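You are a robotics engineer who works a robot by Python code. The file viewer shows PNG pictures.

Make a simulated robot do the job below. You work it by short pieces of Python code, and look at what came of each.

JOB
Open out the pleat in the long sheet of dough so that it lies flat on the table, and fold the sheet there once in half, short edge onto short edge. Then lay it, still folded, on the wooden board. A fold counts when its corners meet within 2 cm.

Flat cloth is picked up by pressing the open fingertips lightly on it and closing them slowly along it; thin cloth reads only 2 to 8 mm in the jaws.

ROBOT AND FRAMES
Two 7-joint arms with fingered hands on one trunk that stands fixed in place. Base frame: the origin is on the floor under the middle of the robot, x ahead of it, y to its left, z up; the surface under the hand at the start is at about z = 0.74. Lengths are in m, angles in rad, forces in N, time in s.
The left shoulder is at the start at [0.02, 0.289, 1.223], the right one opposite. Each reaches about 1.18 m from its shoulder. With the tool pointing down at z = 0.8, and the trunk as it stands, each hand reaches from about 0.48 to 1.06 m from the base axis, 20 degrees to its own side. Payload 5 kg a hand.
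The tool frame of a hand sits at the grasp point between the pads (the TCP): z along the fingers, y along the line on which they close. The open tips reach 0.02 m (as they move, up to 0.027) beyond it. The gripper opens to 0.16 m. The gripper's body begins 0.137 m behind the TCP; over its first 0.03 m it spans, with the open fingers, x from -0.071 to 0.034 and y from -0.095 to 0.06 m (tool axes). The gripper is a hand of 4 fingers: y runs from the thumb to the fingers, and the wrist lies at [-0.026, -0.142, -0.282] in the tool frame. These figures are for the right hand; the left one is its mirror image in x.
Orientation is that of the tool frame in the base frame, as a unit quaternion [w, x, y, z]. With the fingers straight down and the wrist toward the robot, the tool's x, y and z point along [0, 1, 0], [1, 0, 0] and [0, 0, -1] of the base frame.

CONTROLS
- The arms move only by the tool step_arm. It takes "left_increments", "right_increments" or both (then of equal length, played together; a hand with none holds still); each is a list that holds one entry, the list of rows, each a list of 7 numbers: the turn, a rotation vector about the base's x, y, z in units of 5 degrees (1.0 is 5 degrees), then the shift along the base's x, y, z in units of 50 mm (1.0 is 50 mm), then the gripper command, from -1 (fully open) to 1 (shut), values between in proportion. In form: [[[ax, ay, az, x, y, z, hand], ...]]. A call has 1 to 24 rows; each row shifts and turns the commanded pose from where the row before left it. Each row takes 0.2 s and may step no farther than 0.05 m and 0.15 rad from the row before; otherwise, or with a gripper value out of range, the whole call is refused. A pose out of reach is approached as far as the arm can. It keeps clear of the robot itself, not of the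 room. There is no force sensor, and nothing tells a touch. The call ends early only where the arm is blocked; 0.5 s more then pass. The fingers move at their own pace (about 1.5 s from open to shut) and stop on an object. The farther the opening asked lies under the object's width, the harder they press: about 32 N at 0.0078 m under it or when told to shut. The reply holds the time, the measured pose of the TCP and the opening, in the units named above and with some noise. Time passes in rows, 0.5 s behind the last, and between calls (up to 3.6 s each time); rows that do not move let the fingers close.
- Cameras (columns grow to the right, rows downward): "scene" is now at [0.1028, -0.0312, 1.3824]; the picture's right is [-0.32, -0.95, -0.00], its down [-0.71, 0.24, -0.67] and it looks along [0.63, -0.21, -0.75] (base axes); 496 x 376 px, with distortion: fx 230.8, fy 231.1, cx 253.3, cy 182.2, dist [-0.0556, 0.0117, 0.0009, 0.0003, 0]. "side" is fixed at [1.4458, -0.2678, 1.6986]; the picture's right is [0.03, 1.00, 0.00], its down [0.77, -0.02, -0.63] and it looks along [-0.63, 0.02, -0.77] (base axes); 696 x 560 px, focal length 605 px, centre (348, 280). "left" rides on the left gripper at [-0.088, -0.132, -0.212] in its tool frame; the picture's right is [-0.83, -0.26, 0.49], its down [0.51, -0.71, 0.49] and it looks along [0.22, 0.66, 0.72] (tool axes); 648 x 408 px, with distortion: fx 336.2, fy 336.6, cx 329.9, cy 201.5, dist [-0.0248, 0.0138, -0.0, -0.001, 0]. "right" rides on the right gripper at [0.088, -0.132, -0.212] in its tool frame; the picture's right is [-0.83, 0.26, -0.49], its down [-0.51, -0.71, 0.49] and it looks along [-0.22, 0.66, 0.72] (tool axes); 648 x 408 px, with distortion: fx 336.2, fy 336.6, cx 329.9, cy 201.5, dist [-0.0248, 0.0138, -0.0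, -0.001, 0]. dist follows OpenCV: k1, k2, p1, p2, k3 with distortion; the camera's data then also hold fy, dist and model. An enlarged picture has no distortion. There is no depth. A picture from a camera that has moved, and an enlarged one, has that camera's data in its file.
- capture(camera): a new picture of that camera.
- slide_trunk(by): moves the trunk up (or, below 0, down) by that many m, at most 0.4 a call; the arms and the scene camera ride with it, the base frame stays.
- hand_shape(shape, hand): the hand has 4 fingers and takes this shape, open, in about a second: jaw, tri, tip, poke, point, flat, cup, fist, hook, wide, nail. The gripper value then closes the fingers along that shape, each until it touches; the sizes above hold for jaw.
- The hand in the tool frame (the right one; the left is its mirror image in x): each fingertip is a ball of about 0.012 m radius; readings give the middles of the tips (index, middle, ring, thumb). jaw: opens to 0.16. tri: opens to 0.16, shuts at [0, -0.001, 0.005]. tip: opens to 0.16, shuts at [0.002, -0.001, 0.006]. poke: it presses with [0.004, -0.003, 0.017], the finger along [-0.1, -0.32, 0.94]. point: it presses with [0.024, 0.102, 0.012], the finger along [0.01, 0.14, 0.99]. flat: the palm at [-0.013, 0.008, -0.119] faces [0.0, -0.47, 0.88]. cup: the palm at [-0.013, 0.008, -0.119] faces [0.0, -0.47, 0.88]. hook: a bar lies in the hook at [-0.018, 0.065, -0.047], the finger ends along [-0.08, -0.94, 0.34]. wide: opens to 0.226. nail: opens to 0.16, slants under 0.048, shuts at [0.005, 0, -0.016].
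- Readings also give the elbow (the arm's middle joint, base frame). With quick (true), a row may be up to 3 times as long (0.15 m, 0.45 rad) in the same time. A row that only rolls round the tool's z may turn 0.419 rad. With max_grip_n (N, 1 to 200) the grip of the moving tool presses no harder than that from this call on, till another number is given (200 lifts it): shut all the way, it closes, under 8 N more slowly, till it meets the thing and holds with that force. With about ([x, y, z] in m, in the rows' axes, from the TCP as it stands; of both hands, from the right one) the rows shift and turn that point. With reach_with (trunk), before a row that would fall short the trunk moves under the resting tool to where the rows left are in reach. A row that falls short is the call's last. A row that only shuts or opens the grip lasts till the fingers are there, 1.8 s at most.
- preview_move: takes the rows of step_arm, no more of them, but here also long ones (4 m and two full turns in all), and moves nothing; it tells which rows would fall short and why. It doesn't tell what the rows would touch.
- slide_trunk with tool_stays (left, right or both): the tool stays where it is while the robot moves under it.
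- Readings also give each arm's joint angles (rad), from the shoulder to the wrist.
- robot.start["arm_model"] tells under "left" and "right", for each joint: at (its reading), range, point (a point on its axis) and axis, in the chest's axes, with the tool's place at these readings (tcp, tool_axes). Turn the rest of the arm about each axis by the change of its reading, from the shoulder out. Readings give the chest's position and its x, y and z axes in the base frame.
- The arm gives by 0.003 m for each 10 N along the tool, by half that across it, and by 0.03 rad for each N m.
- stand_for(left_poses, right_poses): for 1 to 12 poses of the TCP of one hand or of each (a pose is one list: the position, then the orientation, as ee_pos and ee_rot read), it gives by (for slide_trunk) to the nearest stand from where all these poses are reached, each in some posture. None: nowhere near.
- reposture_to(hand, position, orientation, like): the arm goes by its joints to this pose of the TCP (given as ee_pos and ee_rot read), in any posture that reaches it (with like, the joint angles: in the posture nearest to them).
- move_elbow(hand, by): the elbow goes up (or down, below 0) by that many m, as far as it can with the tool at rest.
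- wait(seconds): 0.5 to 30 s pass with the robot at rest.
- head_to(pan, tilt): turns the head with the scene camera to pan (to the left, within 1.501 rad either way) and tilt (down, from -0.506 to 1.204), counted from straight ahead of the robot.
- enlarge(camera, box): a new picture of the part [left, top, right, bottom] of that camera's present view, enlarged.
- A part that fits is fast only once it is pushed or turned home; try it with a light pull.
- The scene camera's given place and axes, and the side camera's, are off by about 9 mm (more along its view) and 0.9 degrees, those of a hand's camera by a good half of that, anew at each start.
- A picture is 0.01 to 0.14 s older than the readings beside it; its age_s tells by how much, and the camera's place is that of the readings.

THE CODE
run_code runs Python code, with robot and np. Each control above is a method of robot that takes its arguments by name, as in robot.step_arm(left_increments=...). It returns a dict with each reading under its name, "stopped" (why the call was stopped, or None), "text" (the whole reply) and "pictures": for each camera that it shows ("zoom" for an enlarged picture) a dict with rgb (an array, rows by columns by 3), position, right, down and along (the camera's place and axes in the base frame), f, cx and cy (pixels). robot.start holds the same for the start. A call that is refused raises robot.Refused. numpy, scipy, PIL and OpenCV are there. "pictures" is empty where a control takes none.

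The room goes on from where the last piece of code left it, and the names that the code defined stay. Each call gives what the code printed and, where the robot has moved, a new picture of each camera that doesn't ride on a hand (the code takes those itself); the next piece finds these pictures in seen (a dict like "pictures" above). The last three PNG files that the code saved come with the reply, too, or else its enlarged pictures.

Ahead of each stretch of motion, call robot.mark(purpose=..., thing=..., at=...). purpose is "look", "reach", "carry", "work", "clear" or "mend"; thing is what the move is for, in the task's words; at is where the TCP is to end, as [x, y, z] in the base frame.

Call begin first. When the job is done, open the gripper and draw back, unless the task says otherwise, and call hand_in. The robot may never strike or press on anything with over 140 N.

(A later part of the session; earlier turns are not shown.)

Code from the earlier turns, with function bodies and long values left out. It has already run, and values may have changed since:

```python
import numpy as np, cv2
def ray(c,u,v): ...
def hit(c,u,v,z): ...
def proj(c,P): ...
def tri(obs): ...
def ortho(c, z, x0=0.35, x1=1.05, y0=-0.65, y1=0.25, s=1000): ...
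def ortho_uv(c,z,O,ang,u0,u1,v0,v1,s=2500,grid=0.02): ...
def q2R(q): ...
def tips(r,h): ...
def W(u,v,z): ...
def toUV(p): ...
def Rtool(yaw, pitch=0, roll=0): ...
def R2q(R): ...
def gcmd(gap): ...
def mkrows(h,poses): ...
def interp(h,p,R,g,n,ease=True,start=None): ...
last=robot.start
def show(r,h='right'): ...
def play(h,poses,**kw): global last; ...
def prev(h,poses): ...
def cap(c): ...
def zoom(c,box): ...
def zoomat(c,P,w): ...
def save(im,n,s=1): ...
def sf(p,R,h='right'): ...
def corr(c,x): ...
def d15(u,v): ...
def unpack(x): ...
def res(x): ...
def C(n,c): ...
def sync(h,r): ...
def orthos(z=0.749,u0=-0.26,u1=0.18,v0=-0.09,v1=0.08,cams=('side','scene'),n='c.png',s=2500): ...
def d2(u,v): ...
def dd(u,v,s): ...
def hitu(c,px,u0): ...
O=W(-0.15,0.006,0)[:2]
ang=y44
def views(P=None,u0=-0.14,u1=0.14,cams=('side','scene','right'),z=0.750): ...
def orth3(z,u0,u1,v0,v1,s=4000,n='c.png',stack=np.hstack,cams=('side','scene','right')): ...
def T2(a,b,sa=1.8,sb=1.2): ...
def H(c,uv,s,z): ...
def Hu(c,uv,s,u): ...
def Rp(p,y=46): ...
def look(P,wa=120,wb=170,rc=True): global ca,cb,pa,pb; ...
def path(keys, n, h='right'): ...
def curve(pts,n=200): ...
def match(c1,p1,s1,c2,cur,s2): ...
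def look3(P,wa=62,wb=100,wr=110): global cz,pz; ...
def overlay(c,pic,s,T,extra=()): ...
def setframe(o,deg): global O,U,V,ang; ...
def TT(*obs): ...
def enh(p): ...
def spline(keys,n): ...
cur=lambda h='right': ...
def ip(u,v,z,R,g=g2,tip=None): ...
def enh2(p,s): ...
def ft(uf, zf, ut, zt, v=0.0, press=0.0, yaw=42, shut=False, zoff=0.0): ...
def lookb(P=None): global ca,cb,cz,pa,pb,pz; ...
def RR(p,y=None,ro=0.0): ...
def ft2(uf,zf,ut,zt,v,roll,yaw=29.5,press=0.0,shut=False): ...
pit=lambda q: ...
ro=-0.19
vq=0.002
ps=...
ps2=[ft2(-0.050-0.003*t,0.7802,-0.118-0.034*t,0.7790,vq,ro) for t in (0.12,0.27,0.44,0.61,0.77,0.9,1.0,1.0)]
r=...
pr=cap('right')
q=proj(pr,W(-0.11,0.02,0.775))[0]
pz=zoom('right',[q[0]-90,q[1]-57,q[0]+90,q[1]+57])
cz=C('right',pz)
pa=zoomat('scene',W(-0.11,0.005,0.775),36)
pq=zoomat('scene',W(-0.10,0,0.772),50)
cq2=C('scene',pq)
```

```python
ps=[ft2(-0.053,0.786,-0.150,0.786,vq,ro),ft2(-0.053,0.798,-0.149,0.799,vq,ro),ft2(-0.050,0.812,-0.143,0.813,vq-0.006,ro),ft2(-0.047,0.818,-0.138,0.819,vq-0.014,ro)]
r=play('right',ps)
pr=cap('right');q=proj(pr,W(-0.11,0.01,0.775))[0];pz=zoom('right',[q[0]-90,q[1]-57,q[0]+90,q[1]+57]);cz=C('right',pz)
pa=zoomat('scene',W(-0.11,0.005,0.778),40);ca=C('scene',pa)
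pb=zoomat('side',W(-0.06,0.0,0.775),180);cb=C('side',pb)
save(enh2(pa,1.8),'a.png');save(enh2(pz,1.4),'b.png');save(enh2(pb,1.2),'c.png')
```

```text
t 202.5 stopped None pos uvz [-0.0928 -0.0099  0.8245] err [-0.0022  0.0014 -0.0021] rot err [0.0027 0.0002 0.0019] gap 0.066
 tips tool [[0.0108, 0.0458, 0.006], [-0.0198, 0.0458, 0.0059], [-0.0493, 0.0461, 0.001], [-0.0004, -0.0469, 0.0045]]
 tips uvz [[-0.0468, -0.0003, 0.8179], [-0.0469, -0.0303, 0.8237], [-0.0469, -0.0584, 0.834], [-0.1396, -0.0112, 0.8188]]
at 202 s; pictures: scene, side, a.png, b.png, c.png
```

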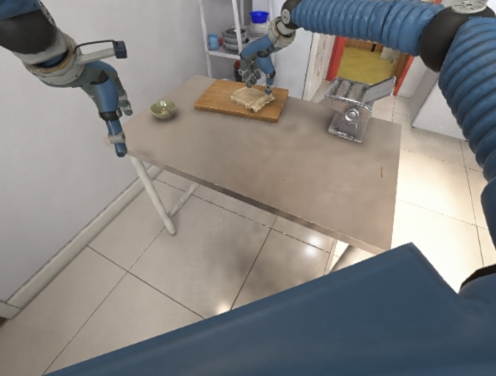

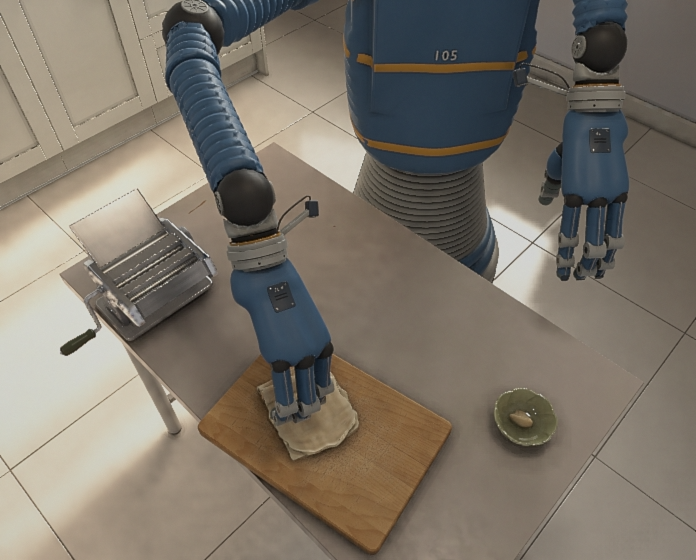

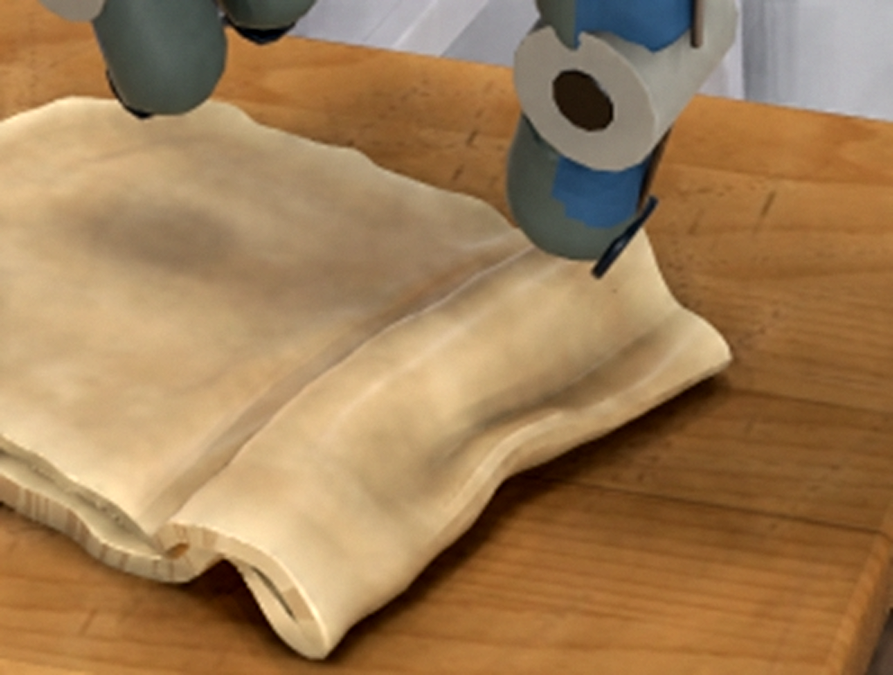

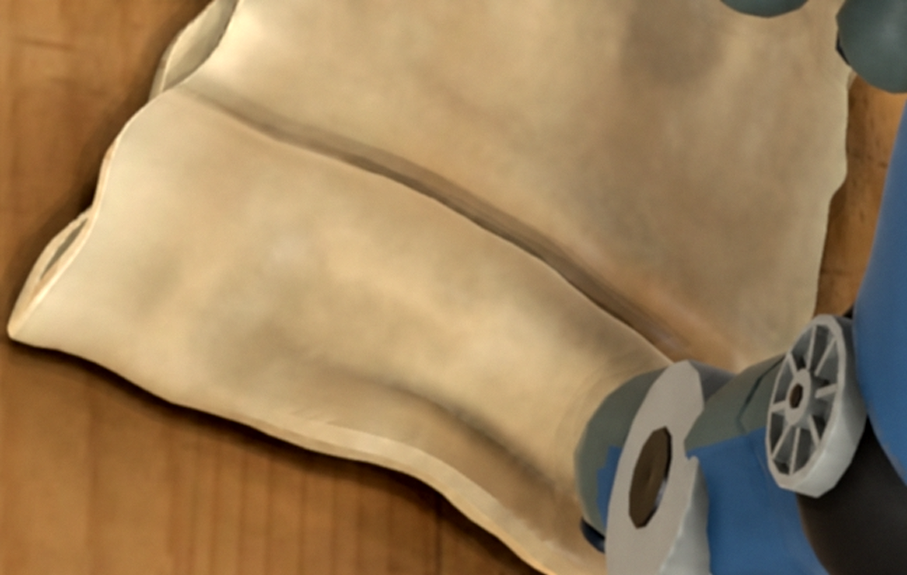

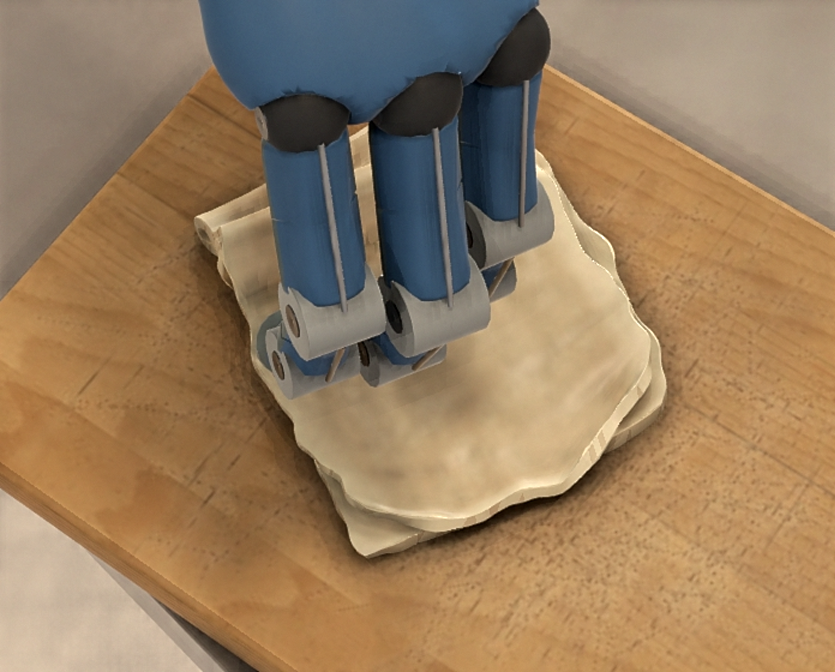

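```python
pq=zoomat('scene',W(-0.06,0,0.772),70);cq2=C('scene',pq)
save(np.vstack([ortho_uv(c_,0.771,O,ang,-0.17,0.05,-0.085,0.085,s=3800) for c_ in (C('right',cap('right')),cq2,cb)]),'c.png')
```

```text
at 202 s; pictures: c.png
```

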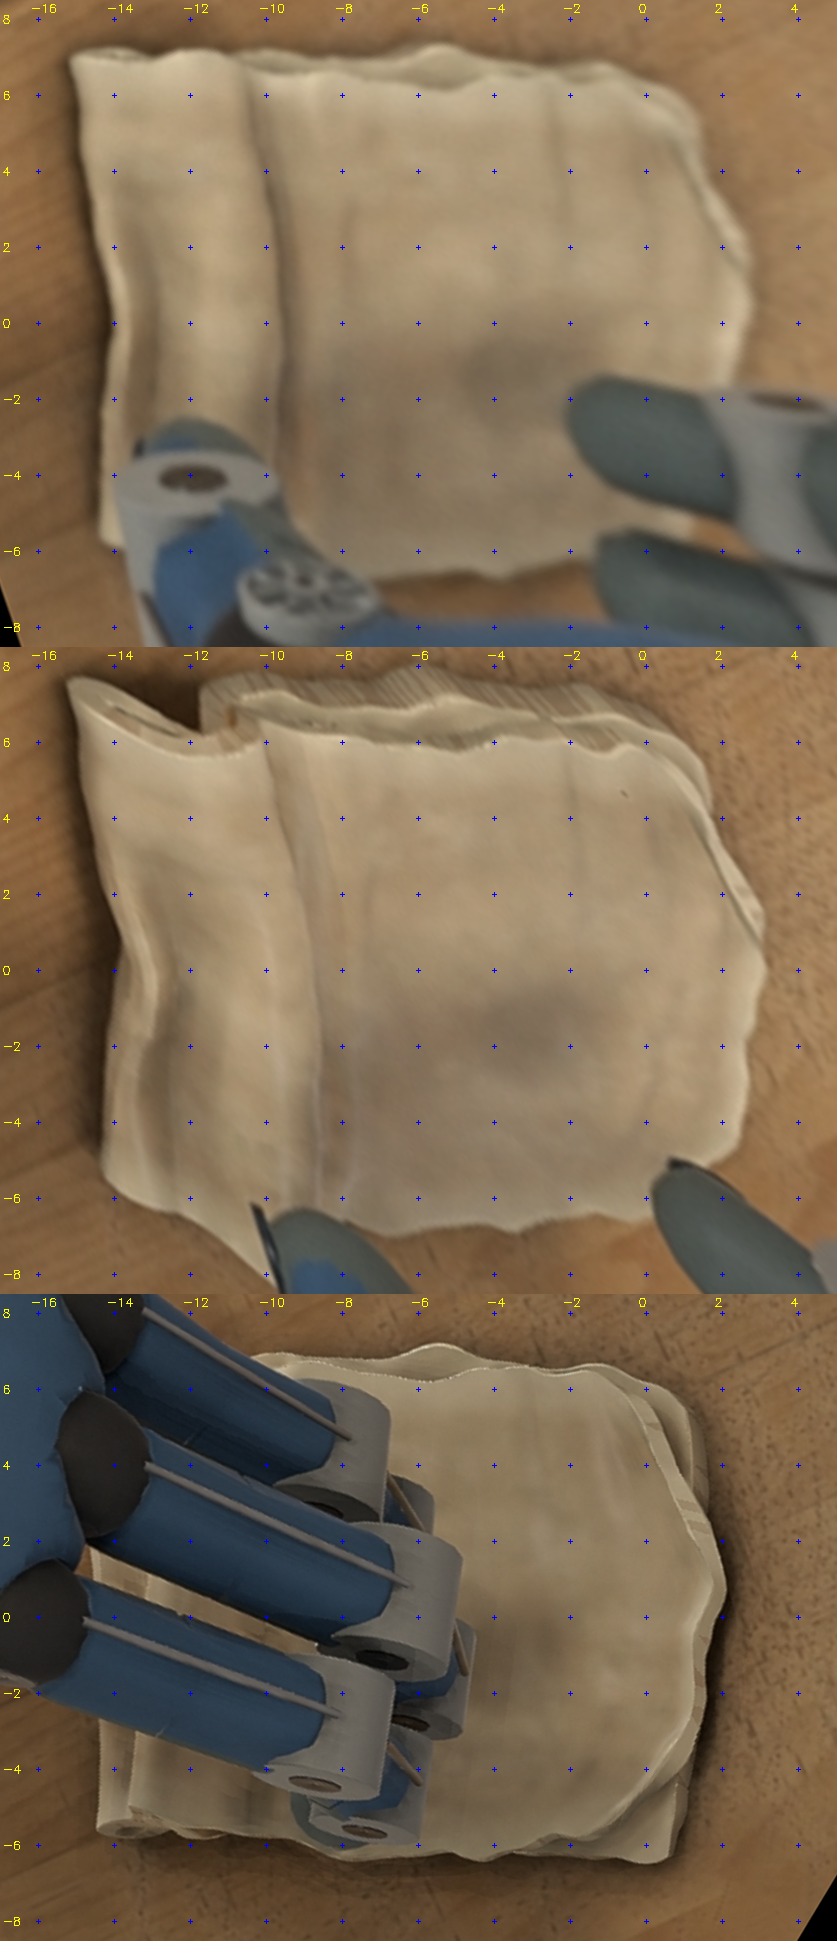

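```python
g5=gcmd(0.066);IDX=np.array([0.0108,0.0458,0.006]);BIAS=np.array([-0.001,0.002,-0.002])
Rq=Rtool(np.radians(30),-0.01,0.04)
pat=lambda v,du:[ip(u+du,v,z,Rq,g5) for u,z in [(-0.098,0.803),(-0.101,0.794),(-0.106,0.788),(-0.111,0.783),(-0.114,0.7795),(-0.114,0.7785),(-0.114,0.7785),(-0.114,0.786),(-0.111,0.799)]]
ps=spline([cur(),ip(-0.075,0.006,0.817,Rtool(np.radians(30),0.01,-0.07),g5),ip(-0.096,0.012,0.811,Rq,g5)],4)+pat(0.012,0)
ps+=[ip(-0.106,0.024,0.808,Rq,g5),ip(-0.102,0.039,0.809,Rq,g5)]
r=prev('right',ps+pat(0.047,-0.004))
if 'every row is in reach' in r['text']:
    robot.mark(purpose='work',thing='fold of the dough sheet',at=list(ps[-5][0]))
    r=play('right',ps)
    look3(W(-0.10,0.0,0.775),55,190,170)
```

```text
every row is in reach
right fingertips at the last pose, as now bent (base frame): [[0.901, -0.308, 0.799], [0.918, -0.334, 0.798], [0.933, -0.36, 0.802], [0.828, -0.364, 0.8]]
t 206.4 stopped None pos uvz [-0.1462  0.0274  0.8149] err [-0.0005  0.0018 -0.0021] rot err [ 0.0009 -0.0001  0.0091] gap 0.066
 tips tool [[0.0115, 0.0452, 0.007], [-0.0201, 0.0441, 0.0055], [-0.0493, 0.0461, 0.001], [-0.0004, -0.0469, 0.0045]]
 tips uvz [[-0.1013, 0.04, 0.8079], [-0.1018, 0.0084, 0.8082], [-0.0992, -0.021, 0.8115], [-0.1931, 0.0264, 0.8108]]
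at 206 s; pictures: scene, side, a.png, b.png, c.png
```

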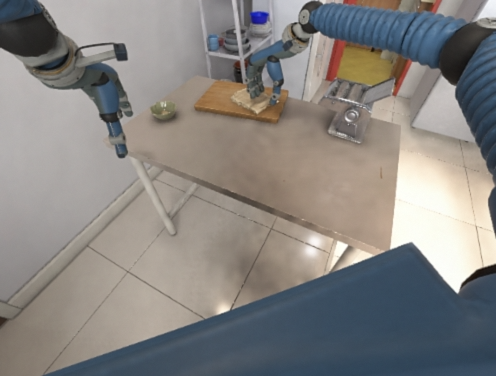

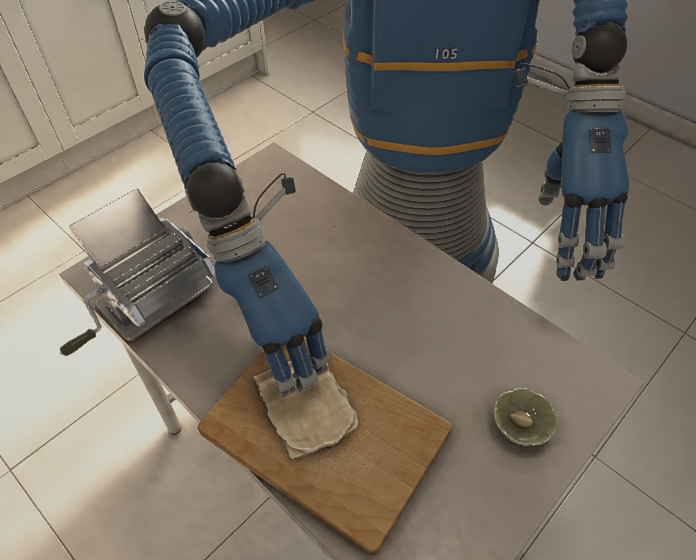

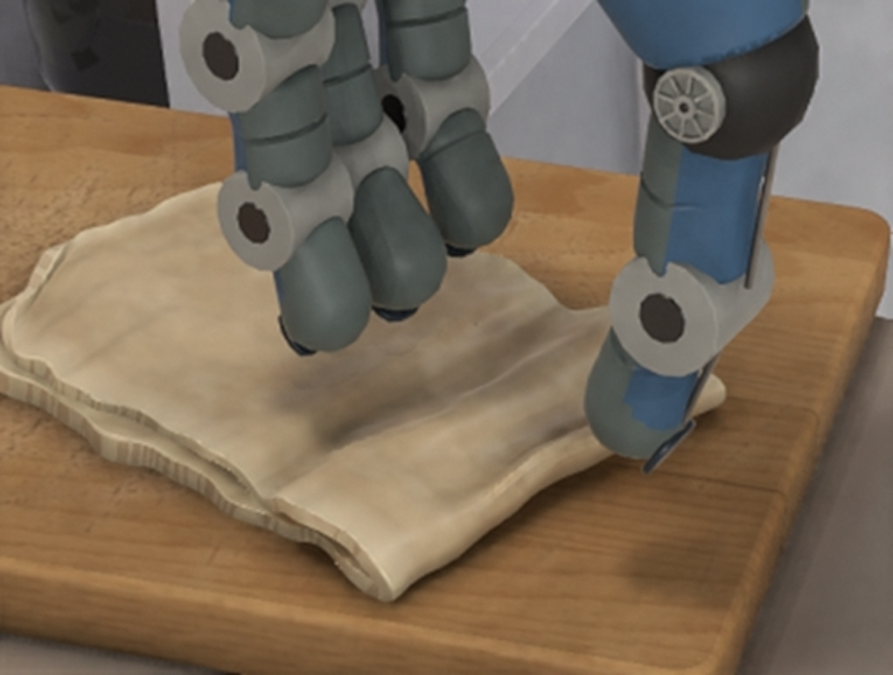

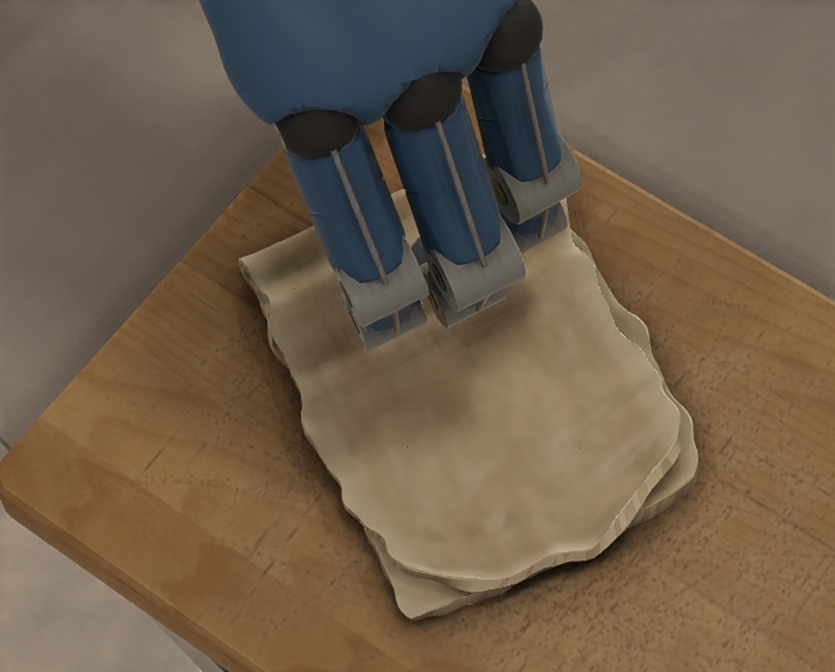

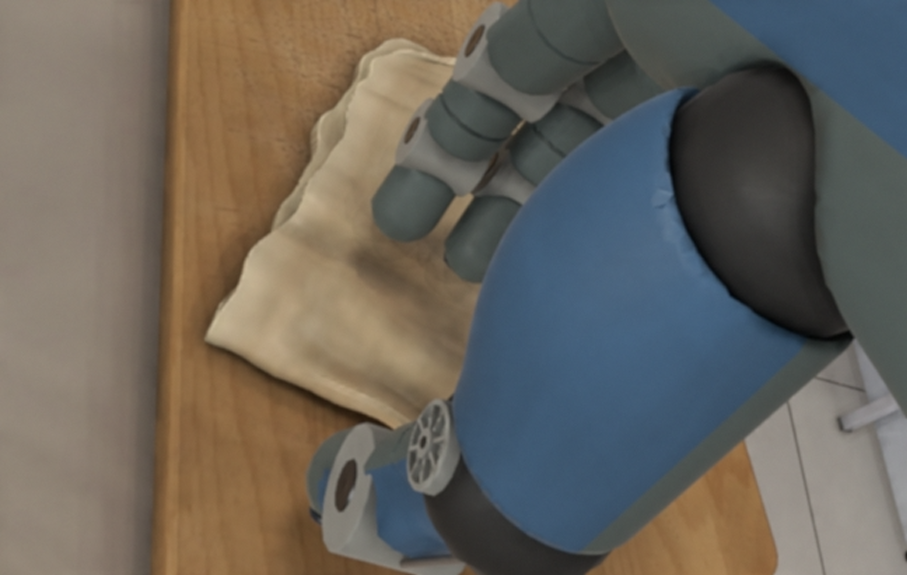

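```python
import inspect
print(O, ang, cur())
```

```text
[ 1.0252 -0.294 ] 0.5148721293383273 (array([ 0.885 , -0.3439,  0.817 ]), array([[-0.4993,  0.866 , -0.0286],
       [ 0.8655,  0.5   ,  0.0296],
       [ 0.04  , -0.01  , -0.9992]]), 0.17499999999999993)
at 206 s; pictures: none, as the robot has not moved
```

```python
look3(W(0.0,0.0,0.772),wa=70,wb=110,wr=200)
```

```text
at 206 s; pictures: a.png, b.png, c.png
```

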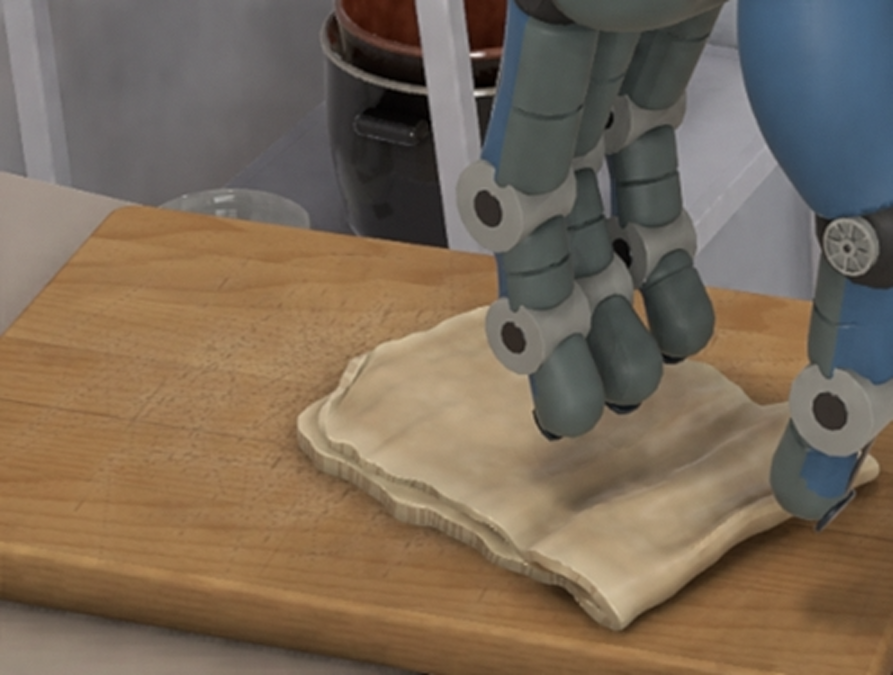

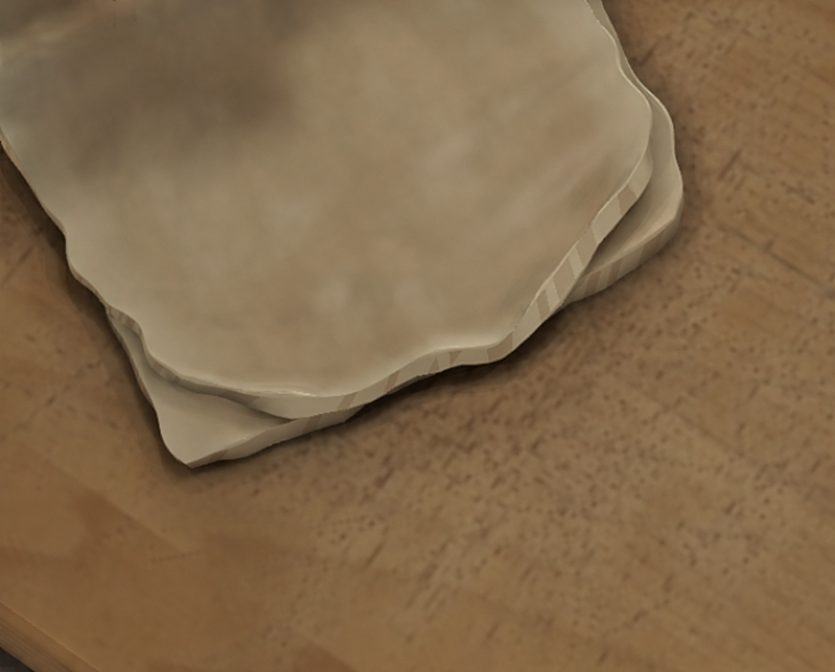

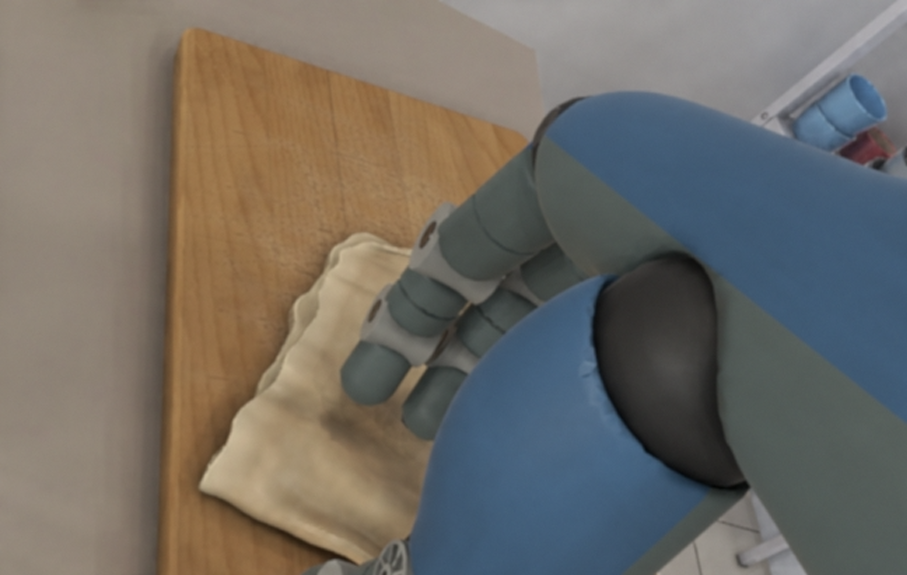

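```python
p=zoomat('side',W(-0.06,0.0,0.772),190);c=C('side',p)
im=ortho_uv(c,0.772,O,ang,-0.19,0.05,-0.09,0.10,s=4500)
save(im,'a.png')
im2=ortho_uv(cb,0.772,O,ang,-0.05,0.04,-0.08,0.08,s=7000,grid=0.01)
save(im2,'b.png')
save(p,'c.png',1.3)
```

```text
at 206 s; pictures: a.png, b.png, c.png
```

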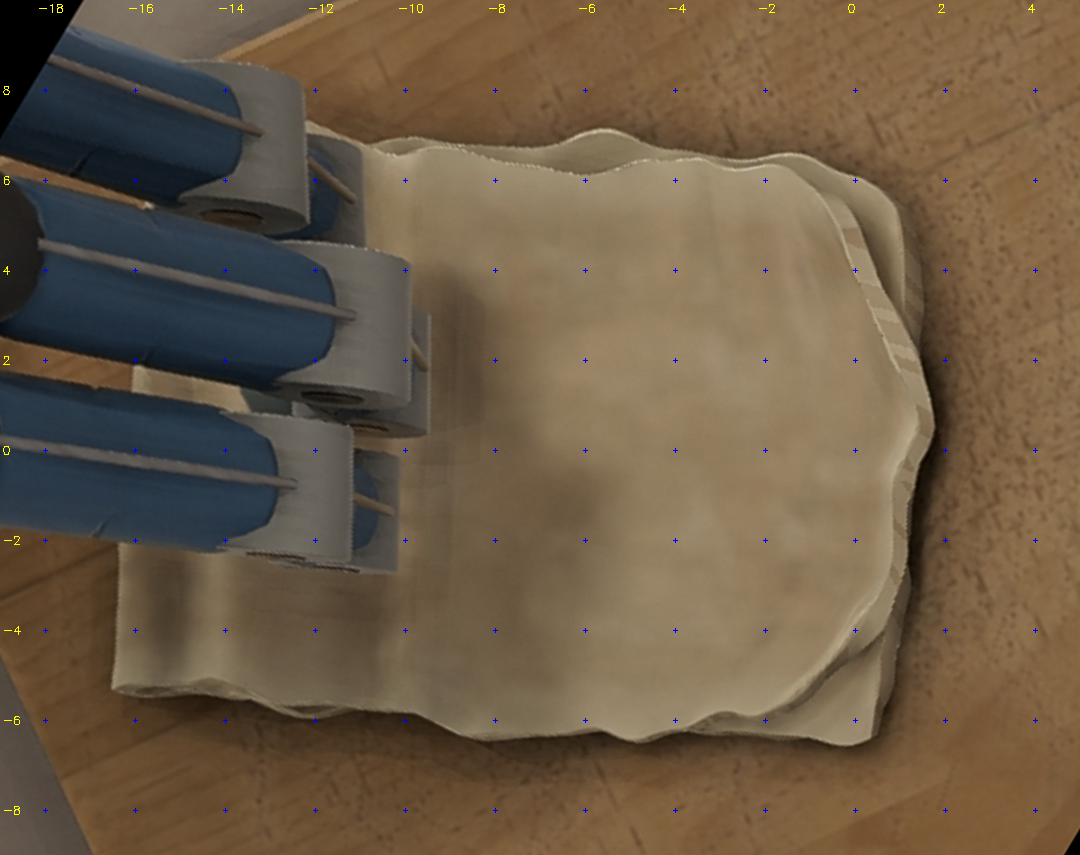

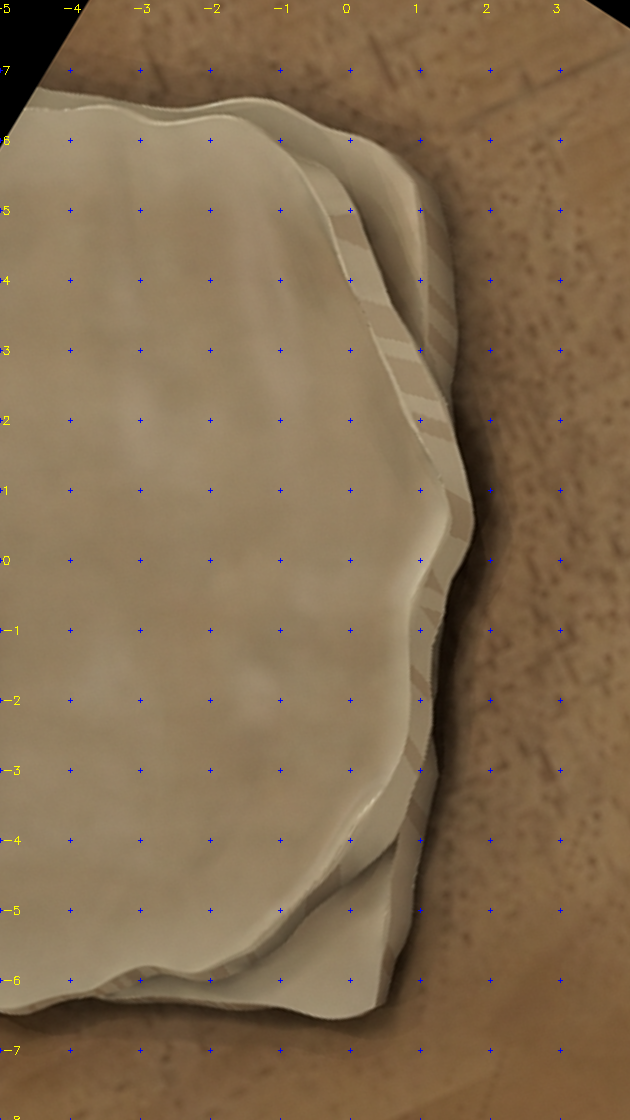

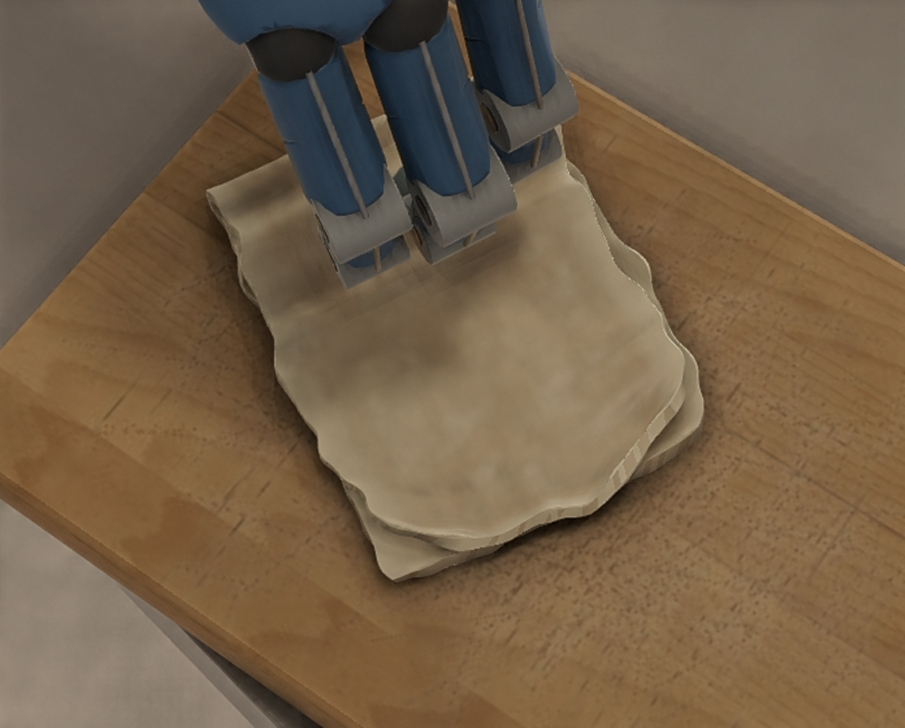

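```python
import os
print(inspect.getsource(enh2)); print(sorted(os.listdir('.'))[:60])
def avgzoom(cn,P,w,n=6):
    ps=[zoomat(cn,P,w) for _ in range(n)]
    p=dict(ps[0]);p['rgb']=np.mean([q['rgb'].astype(float) for q in ps],0).round().astype(np.uint8);return p
p1=avgzoom('side',W(-0.005,-0.04,0.772),60);c1=C('side',p1)
p2=avgzoom('side',W(-0.0,0.045,0.772),60);c2=C('side',p2)
def st(im):
    g=cv2.cvtColor(im,cv2.COLOR_RGB2LAB);cl=cv2.createCLAHE(4.0,(4,4));g[...,0]=cl.apply(g[...,0]);return cv2.cvtColor(g,cv2.COLOR_LAB2RGB)
save(st(p1['rgb']),'a.png',1.4);save(st(p2['rgb']),'b.png',1.4)
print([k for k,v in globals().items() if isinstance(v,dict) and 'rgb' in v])
```

```text
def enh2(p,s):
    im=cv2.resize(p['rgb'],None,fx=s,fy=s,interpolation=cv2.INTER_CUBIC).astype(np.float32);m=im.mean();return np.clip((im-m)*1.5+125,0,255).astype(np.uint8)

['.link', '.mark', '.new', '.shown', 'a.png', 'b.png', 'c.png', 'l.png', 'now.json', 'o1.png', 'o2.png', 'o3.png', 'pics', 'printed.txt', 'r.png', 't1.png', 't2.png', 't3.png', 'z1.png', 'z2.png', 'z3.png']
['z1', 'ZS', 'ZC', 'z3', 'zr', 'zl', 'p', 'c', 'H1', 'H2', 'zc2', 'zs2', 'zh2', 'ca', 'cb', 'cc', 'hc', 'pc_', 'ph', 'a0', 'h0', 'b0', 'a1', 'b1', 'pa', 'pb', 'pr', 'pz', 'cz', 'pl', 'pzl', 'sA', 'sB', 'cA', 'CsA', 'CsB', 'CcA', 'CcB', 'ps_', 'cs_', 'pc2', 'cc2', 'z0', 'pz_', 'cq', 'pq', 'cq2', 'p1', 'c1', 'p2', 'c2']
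at 206 s; pictures: a.png, b.png
```

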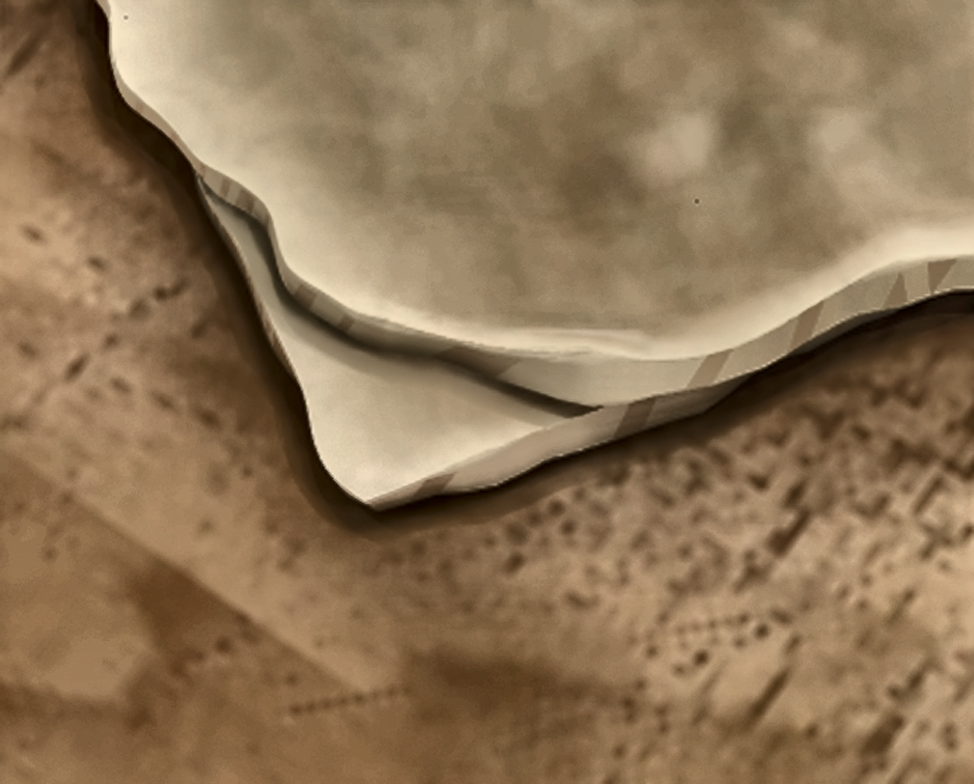

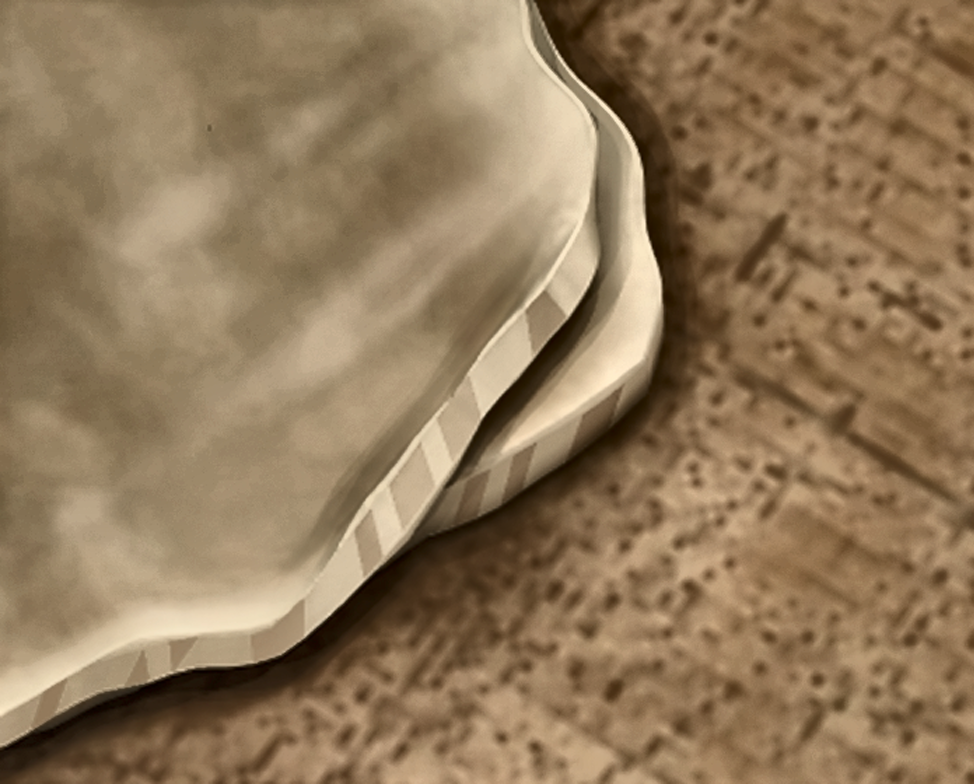

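```python
ims=[]
for k in ['z1','ZS','z3','zs2','sA','sB']:
    q=globals()[k];im=cv2.resize(np.ascontiguousarray(q['rgb']),(600,483));cv2.putText(im,k,(5,25),0,0.8,(255,255,0),2);ims.append(im)
save(np.vstack([np.hstack(ims[:3]),np.hstack(ims[3:])]),'a.png')
```

```text
at 206 s; pictures: a.png
```

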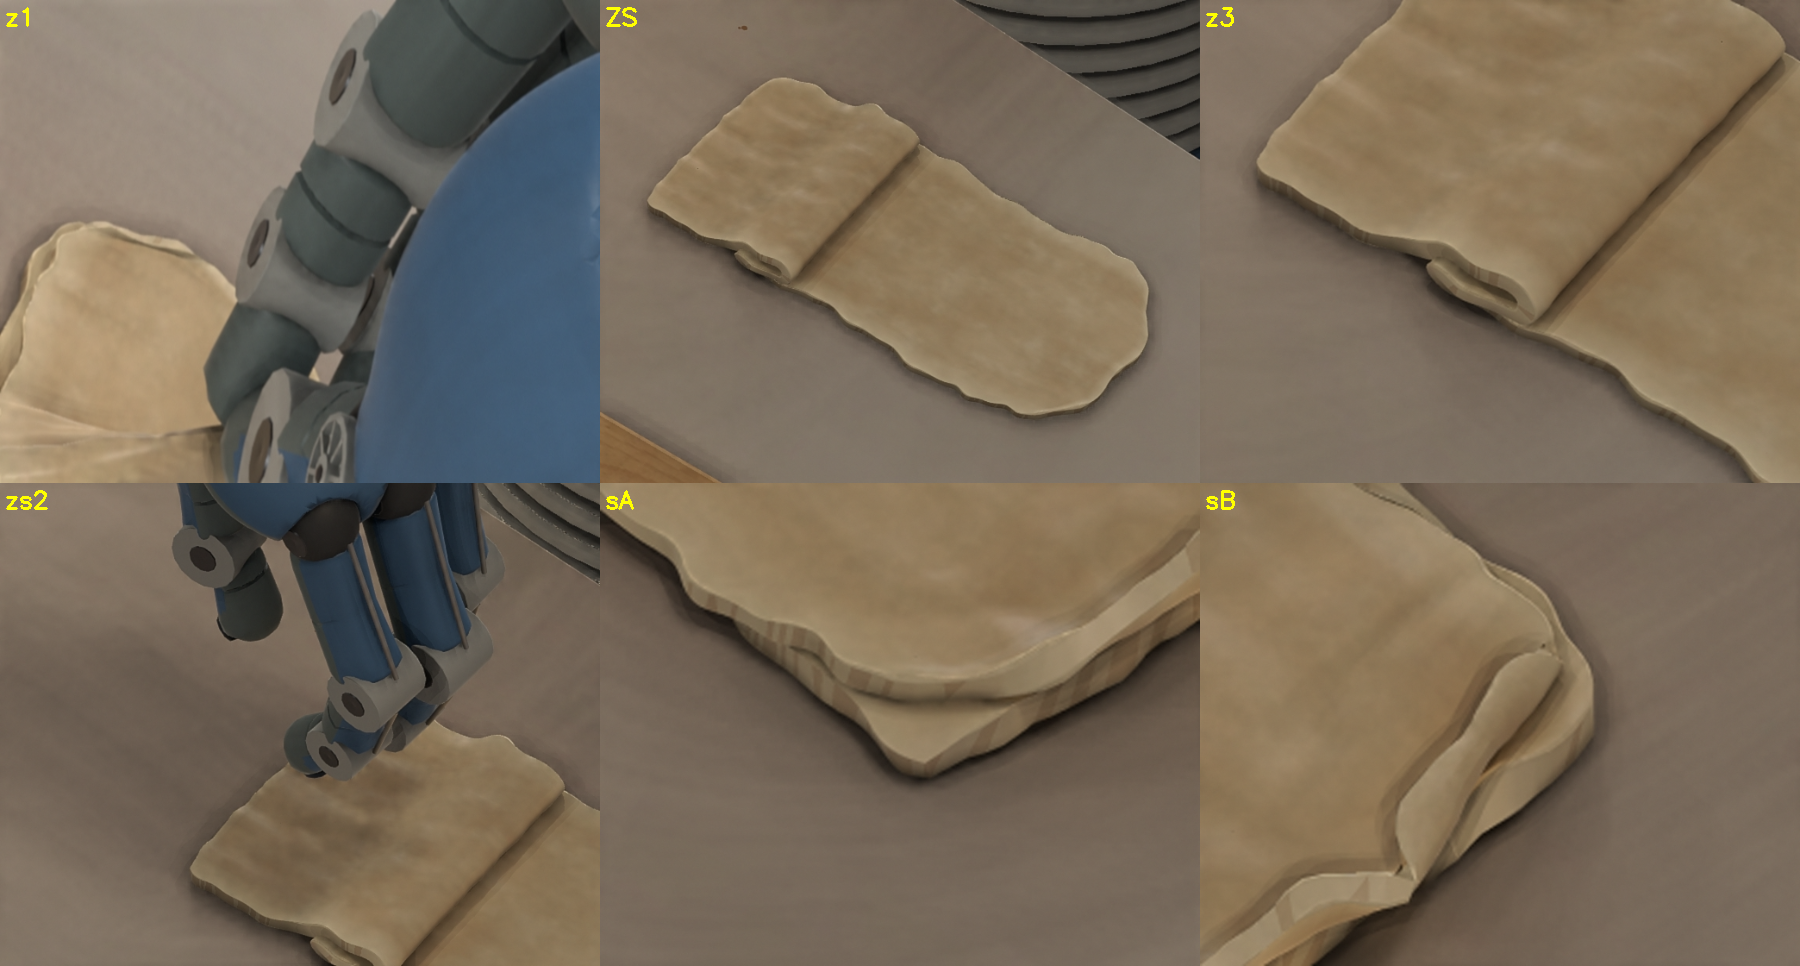

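```python
p3=avgzoom('scene',W(0.005,0.02,0.772),36);c3=C('scene',p3)
p4=avgzoom('side',W(0.005,0.015,0.772),75);c4=C('side',p4)
pr=cap('right');q=proj(pr,W(0.005,0.04,0.772))[0];print(q)
p5=zoom('right',[q[0]-54,q[1]-34,q[0]+54,q[1]+34]);c5=C('right',p5)
save(st(p3['rgb']),'a.png',2.0);save(st(p4['rgb']),'b.png',1.4);save(st(p5['rgb']),'c.png',1.5)
```

```text
[344.5752 170.1882]
at 206 s; pictures: a.png, b.png, c.png
```

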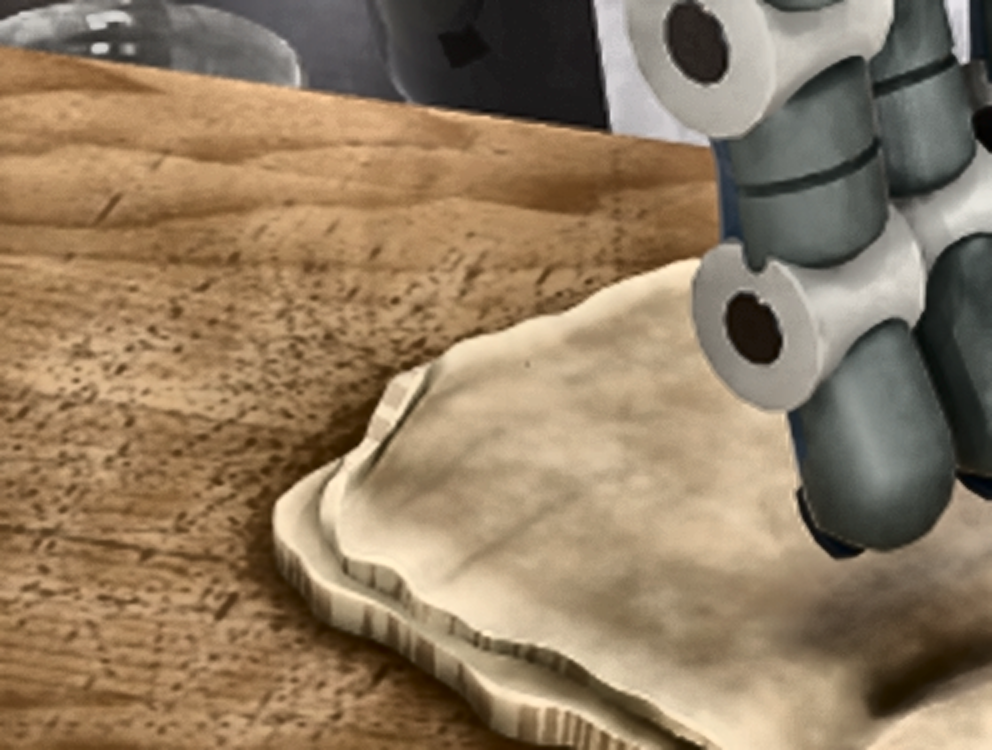

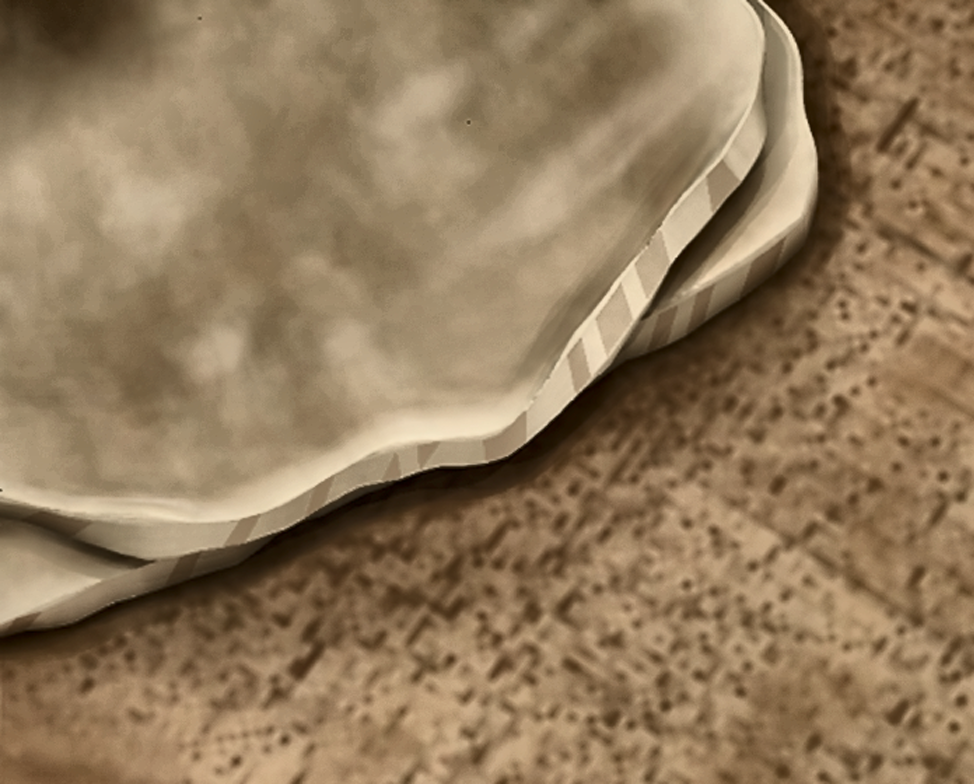

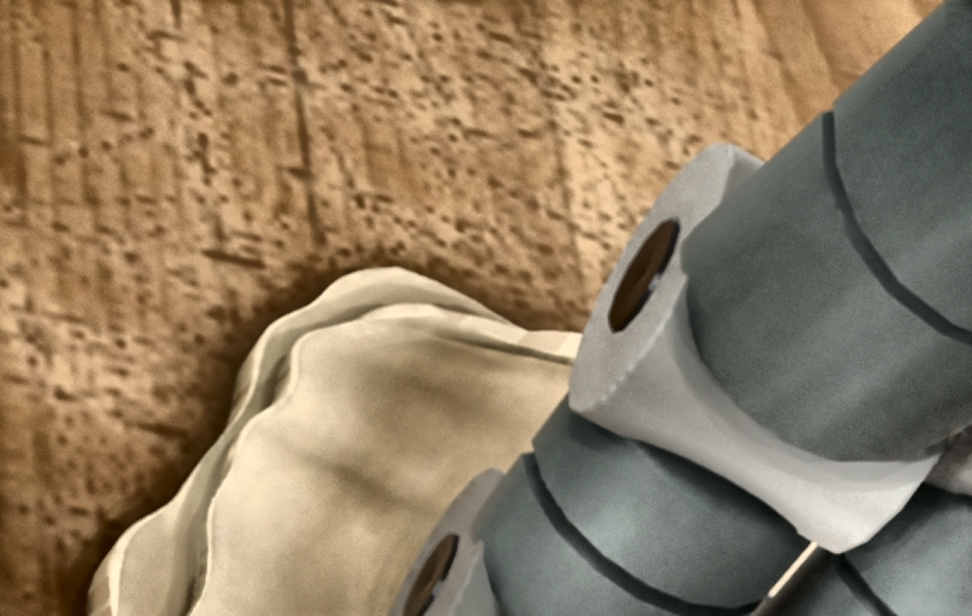

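```python
print('tip',TT((c3,(452,345),2.0),(c4,(512,425),1.4)))
print('lower +v corner',TT((c3,(277,505),2.0),(c4,(805,215),1.4)),TT((c5,(372,272),1.5),(c4,(805,215),1.4)))
print('upper +v',TT((c3,(335,505),2.0),(c4,(745,125),1.4)))
print('upper edge mid',TT((c3,(415,378),2.0),(c4,(580,335),1.4)))
print('-v shoulder',TT((c3,(690,260),2.0),(c4,(190,522),1.4)))
for z in (0.769,0.774,0.779):
    print(z,'low -v',H(c1,(368,503),1.4,z),'up',H(c1,(450,345),1.4,z),H(c1,(560,360),1.4,z),H(c1,(340,312),1.4,z),'tip',H(c4,(512,425),1.4,z),'lowedge',H(c4,(640,322),1.4,z),H(c1,(600,408),1.4,z))
for yaw,pitch,roll in [(29.5,0.35,-0.2),(10,0.35,0),(0,0.3,0),(0,0.2,0),(29.5,0.05,-0.55),(29.5,0.05,-0.45),(10,0.05,-0.55),(60,0.05,-0.4)]:
    R=Rtool(np.radians(yaw),pitch,roll)
    print(yaw,pitch,roll,sf(W(0.03,0,0.781)-R@np.array([0,-0.023,0.004]),R)[:110])
print(last['text'])
```

```text
tip (array([0.0175, 0.0074, 0.7777]), [0.0011, 0.0011])
lower +v corner (array([0.01  , 0.0551, 0.772 ]), [0.0011, 0.0011]) (array([0.0083, 0.0558, 0.769 ]), [0.0007, 0.0007])
upper +v (array([-0.0027,  0.0541,  0.7762]), [0.0013, 0.0013])
upper edge mid (array([0.0123, 0.0207, 0.779 ]), [0.0014, 0.0014])
-v shoulder (array([ 0.0071, -0.035 ,  0.7793]), [0.001, 0.001])
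0.769 low -v [ 0.0026 -0.0631  0.769 ] up [-0.0077 -0.0484  0.769 ] [-0.0006 -0.0397  0.769 ] [-0.0165 -0.0562  0.769 ] tip [0.0133 0.0085 0.769 ] lowedge [0.0097 0.0294 0.769 ] [ 0.0058 -0.0387  0.769 ]
0.774 low -v [ 0.0047 -0.0638  0.774 ] up [-0.0056 -0.0491  0.774 ] [ 0.0014 -0.0405  0.774 ] [-0.0144 -0.0569  0.774 ] tip [0.0153 0.0074 0.774 ] lowedge [0.0118 0.0282 0.774 ] [ 0.0079 -0.0395  0.774 ]
0.779 low -v [ 0.0067 -0.0645  0.779 ] up [-0.0035 -0.0499  0.779 ] [ 0.0035 -0.0413  0.779 ] [-0.0122 -0.0576  0.779 ] tip [0.0173 0.0064 0.779 ] lowedge [0.0138 0.0271 0.779 ] [ 0.0099 -0.0403  0.779 ]
29.5 0.35 -0.2 by: None
10 0.35 0 by: None
0 0.3 0 by: None
0 0.2 0 by: None
29.5 0.05 -0.55 by: None
29.5 0.05 -0.45 by: None
10 0.05 -0.55 by: None
60 0.05 -0.4 by: None
clock: 206.4
left_ee_pos: [0.6966, 0.1345, 0.9029]
left_ee_rot: [-0.001, 0.706, 0.708, 0.0]
left_finger_gap: 0.1596
left_shape: jaw
left_fingertips: [[-0.0105, 0.0907, 0.0042], [0.0186, 0.0919, 0.0058], [0.0481, 0.0932, 0.0004], [-0.0003, -0.0935, 0.0028]]
left_joint angles: [2.695, -0.281, 0.077, 1.929, 0.543, -0.112, -0.255]
left_elbow: [0.2377, 0.1619, 1.4646]
right_ee_pos: [0.8845, -0.3421, 0.8149]
right_ee_rot: [-0.02, 0.496, 0.868, 0.006]
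right_finger_gap: 0.066
right_shape: jaw
right_fingertips: [[0.0115, 0.0452, 0.007], [-0.0201, 0.0441, 0.0055], [-0.0493, 0.0461, 0.001], [-0.0004, -0.0469, 0.0045]]
right_joint angles: [1.686, 0.721, 1.375, 1.1, -1.278, -0.88, -0.215]
right_elbow: [0.379, -0.5592, 1.1276]
right joints allow a turn about the tool's z of: [2.094, -0.524]
trunk travel left (down, up): [-0.095, 0.595]
chest position: [0.0085, -0.002, 1.0935]
chest axes: [[1.0, 0.0001, -0.0084], [0.0, 1.0, 0.0024], [0.0084, -0.0024, 1.0]]
head pan, tilt: [-0.323, 0.834]
at 206 s; pictures: scene, side
```

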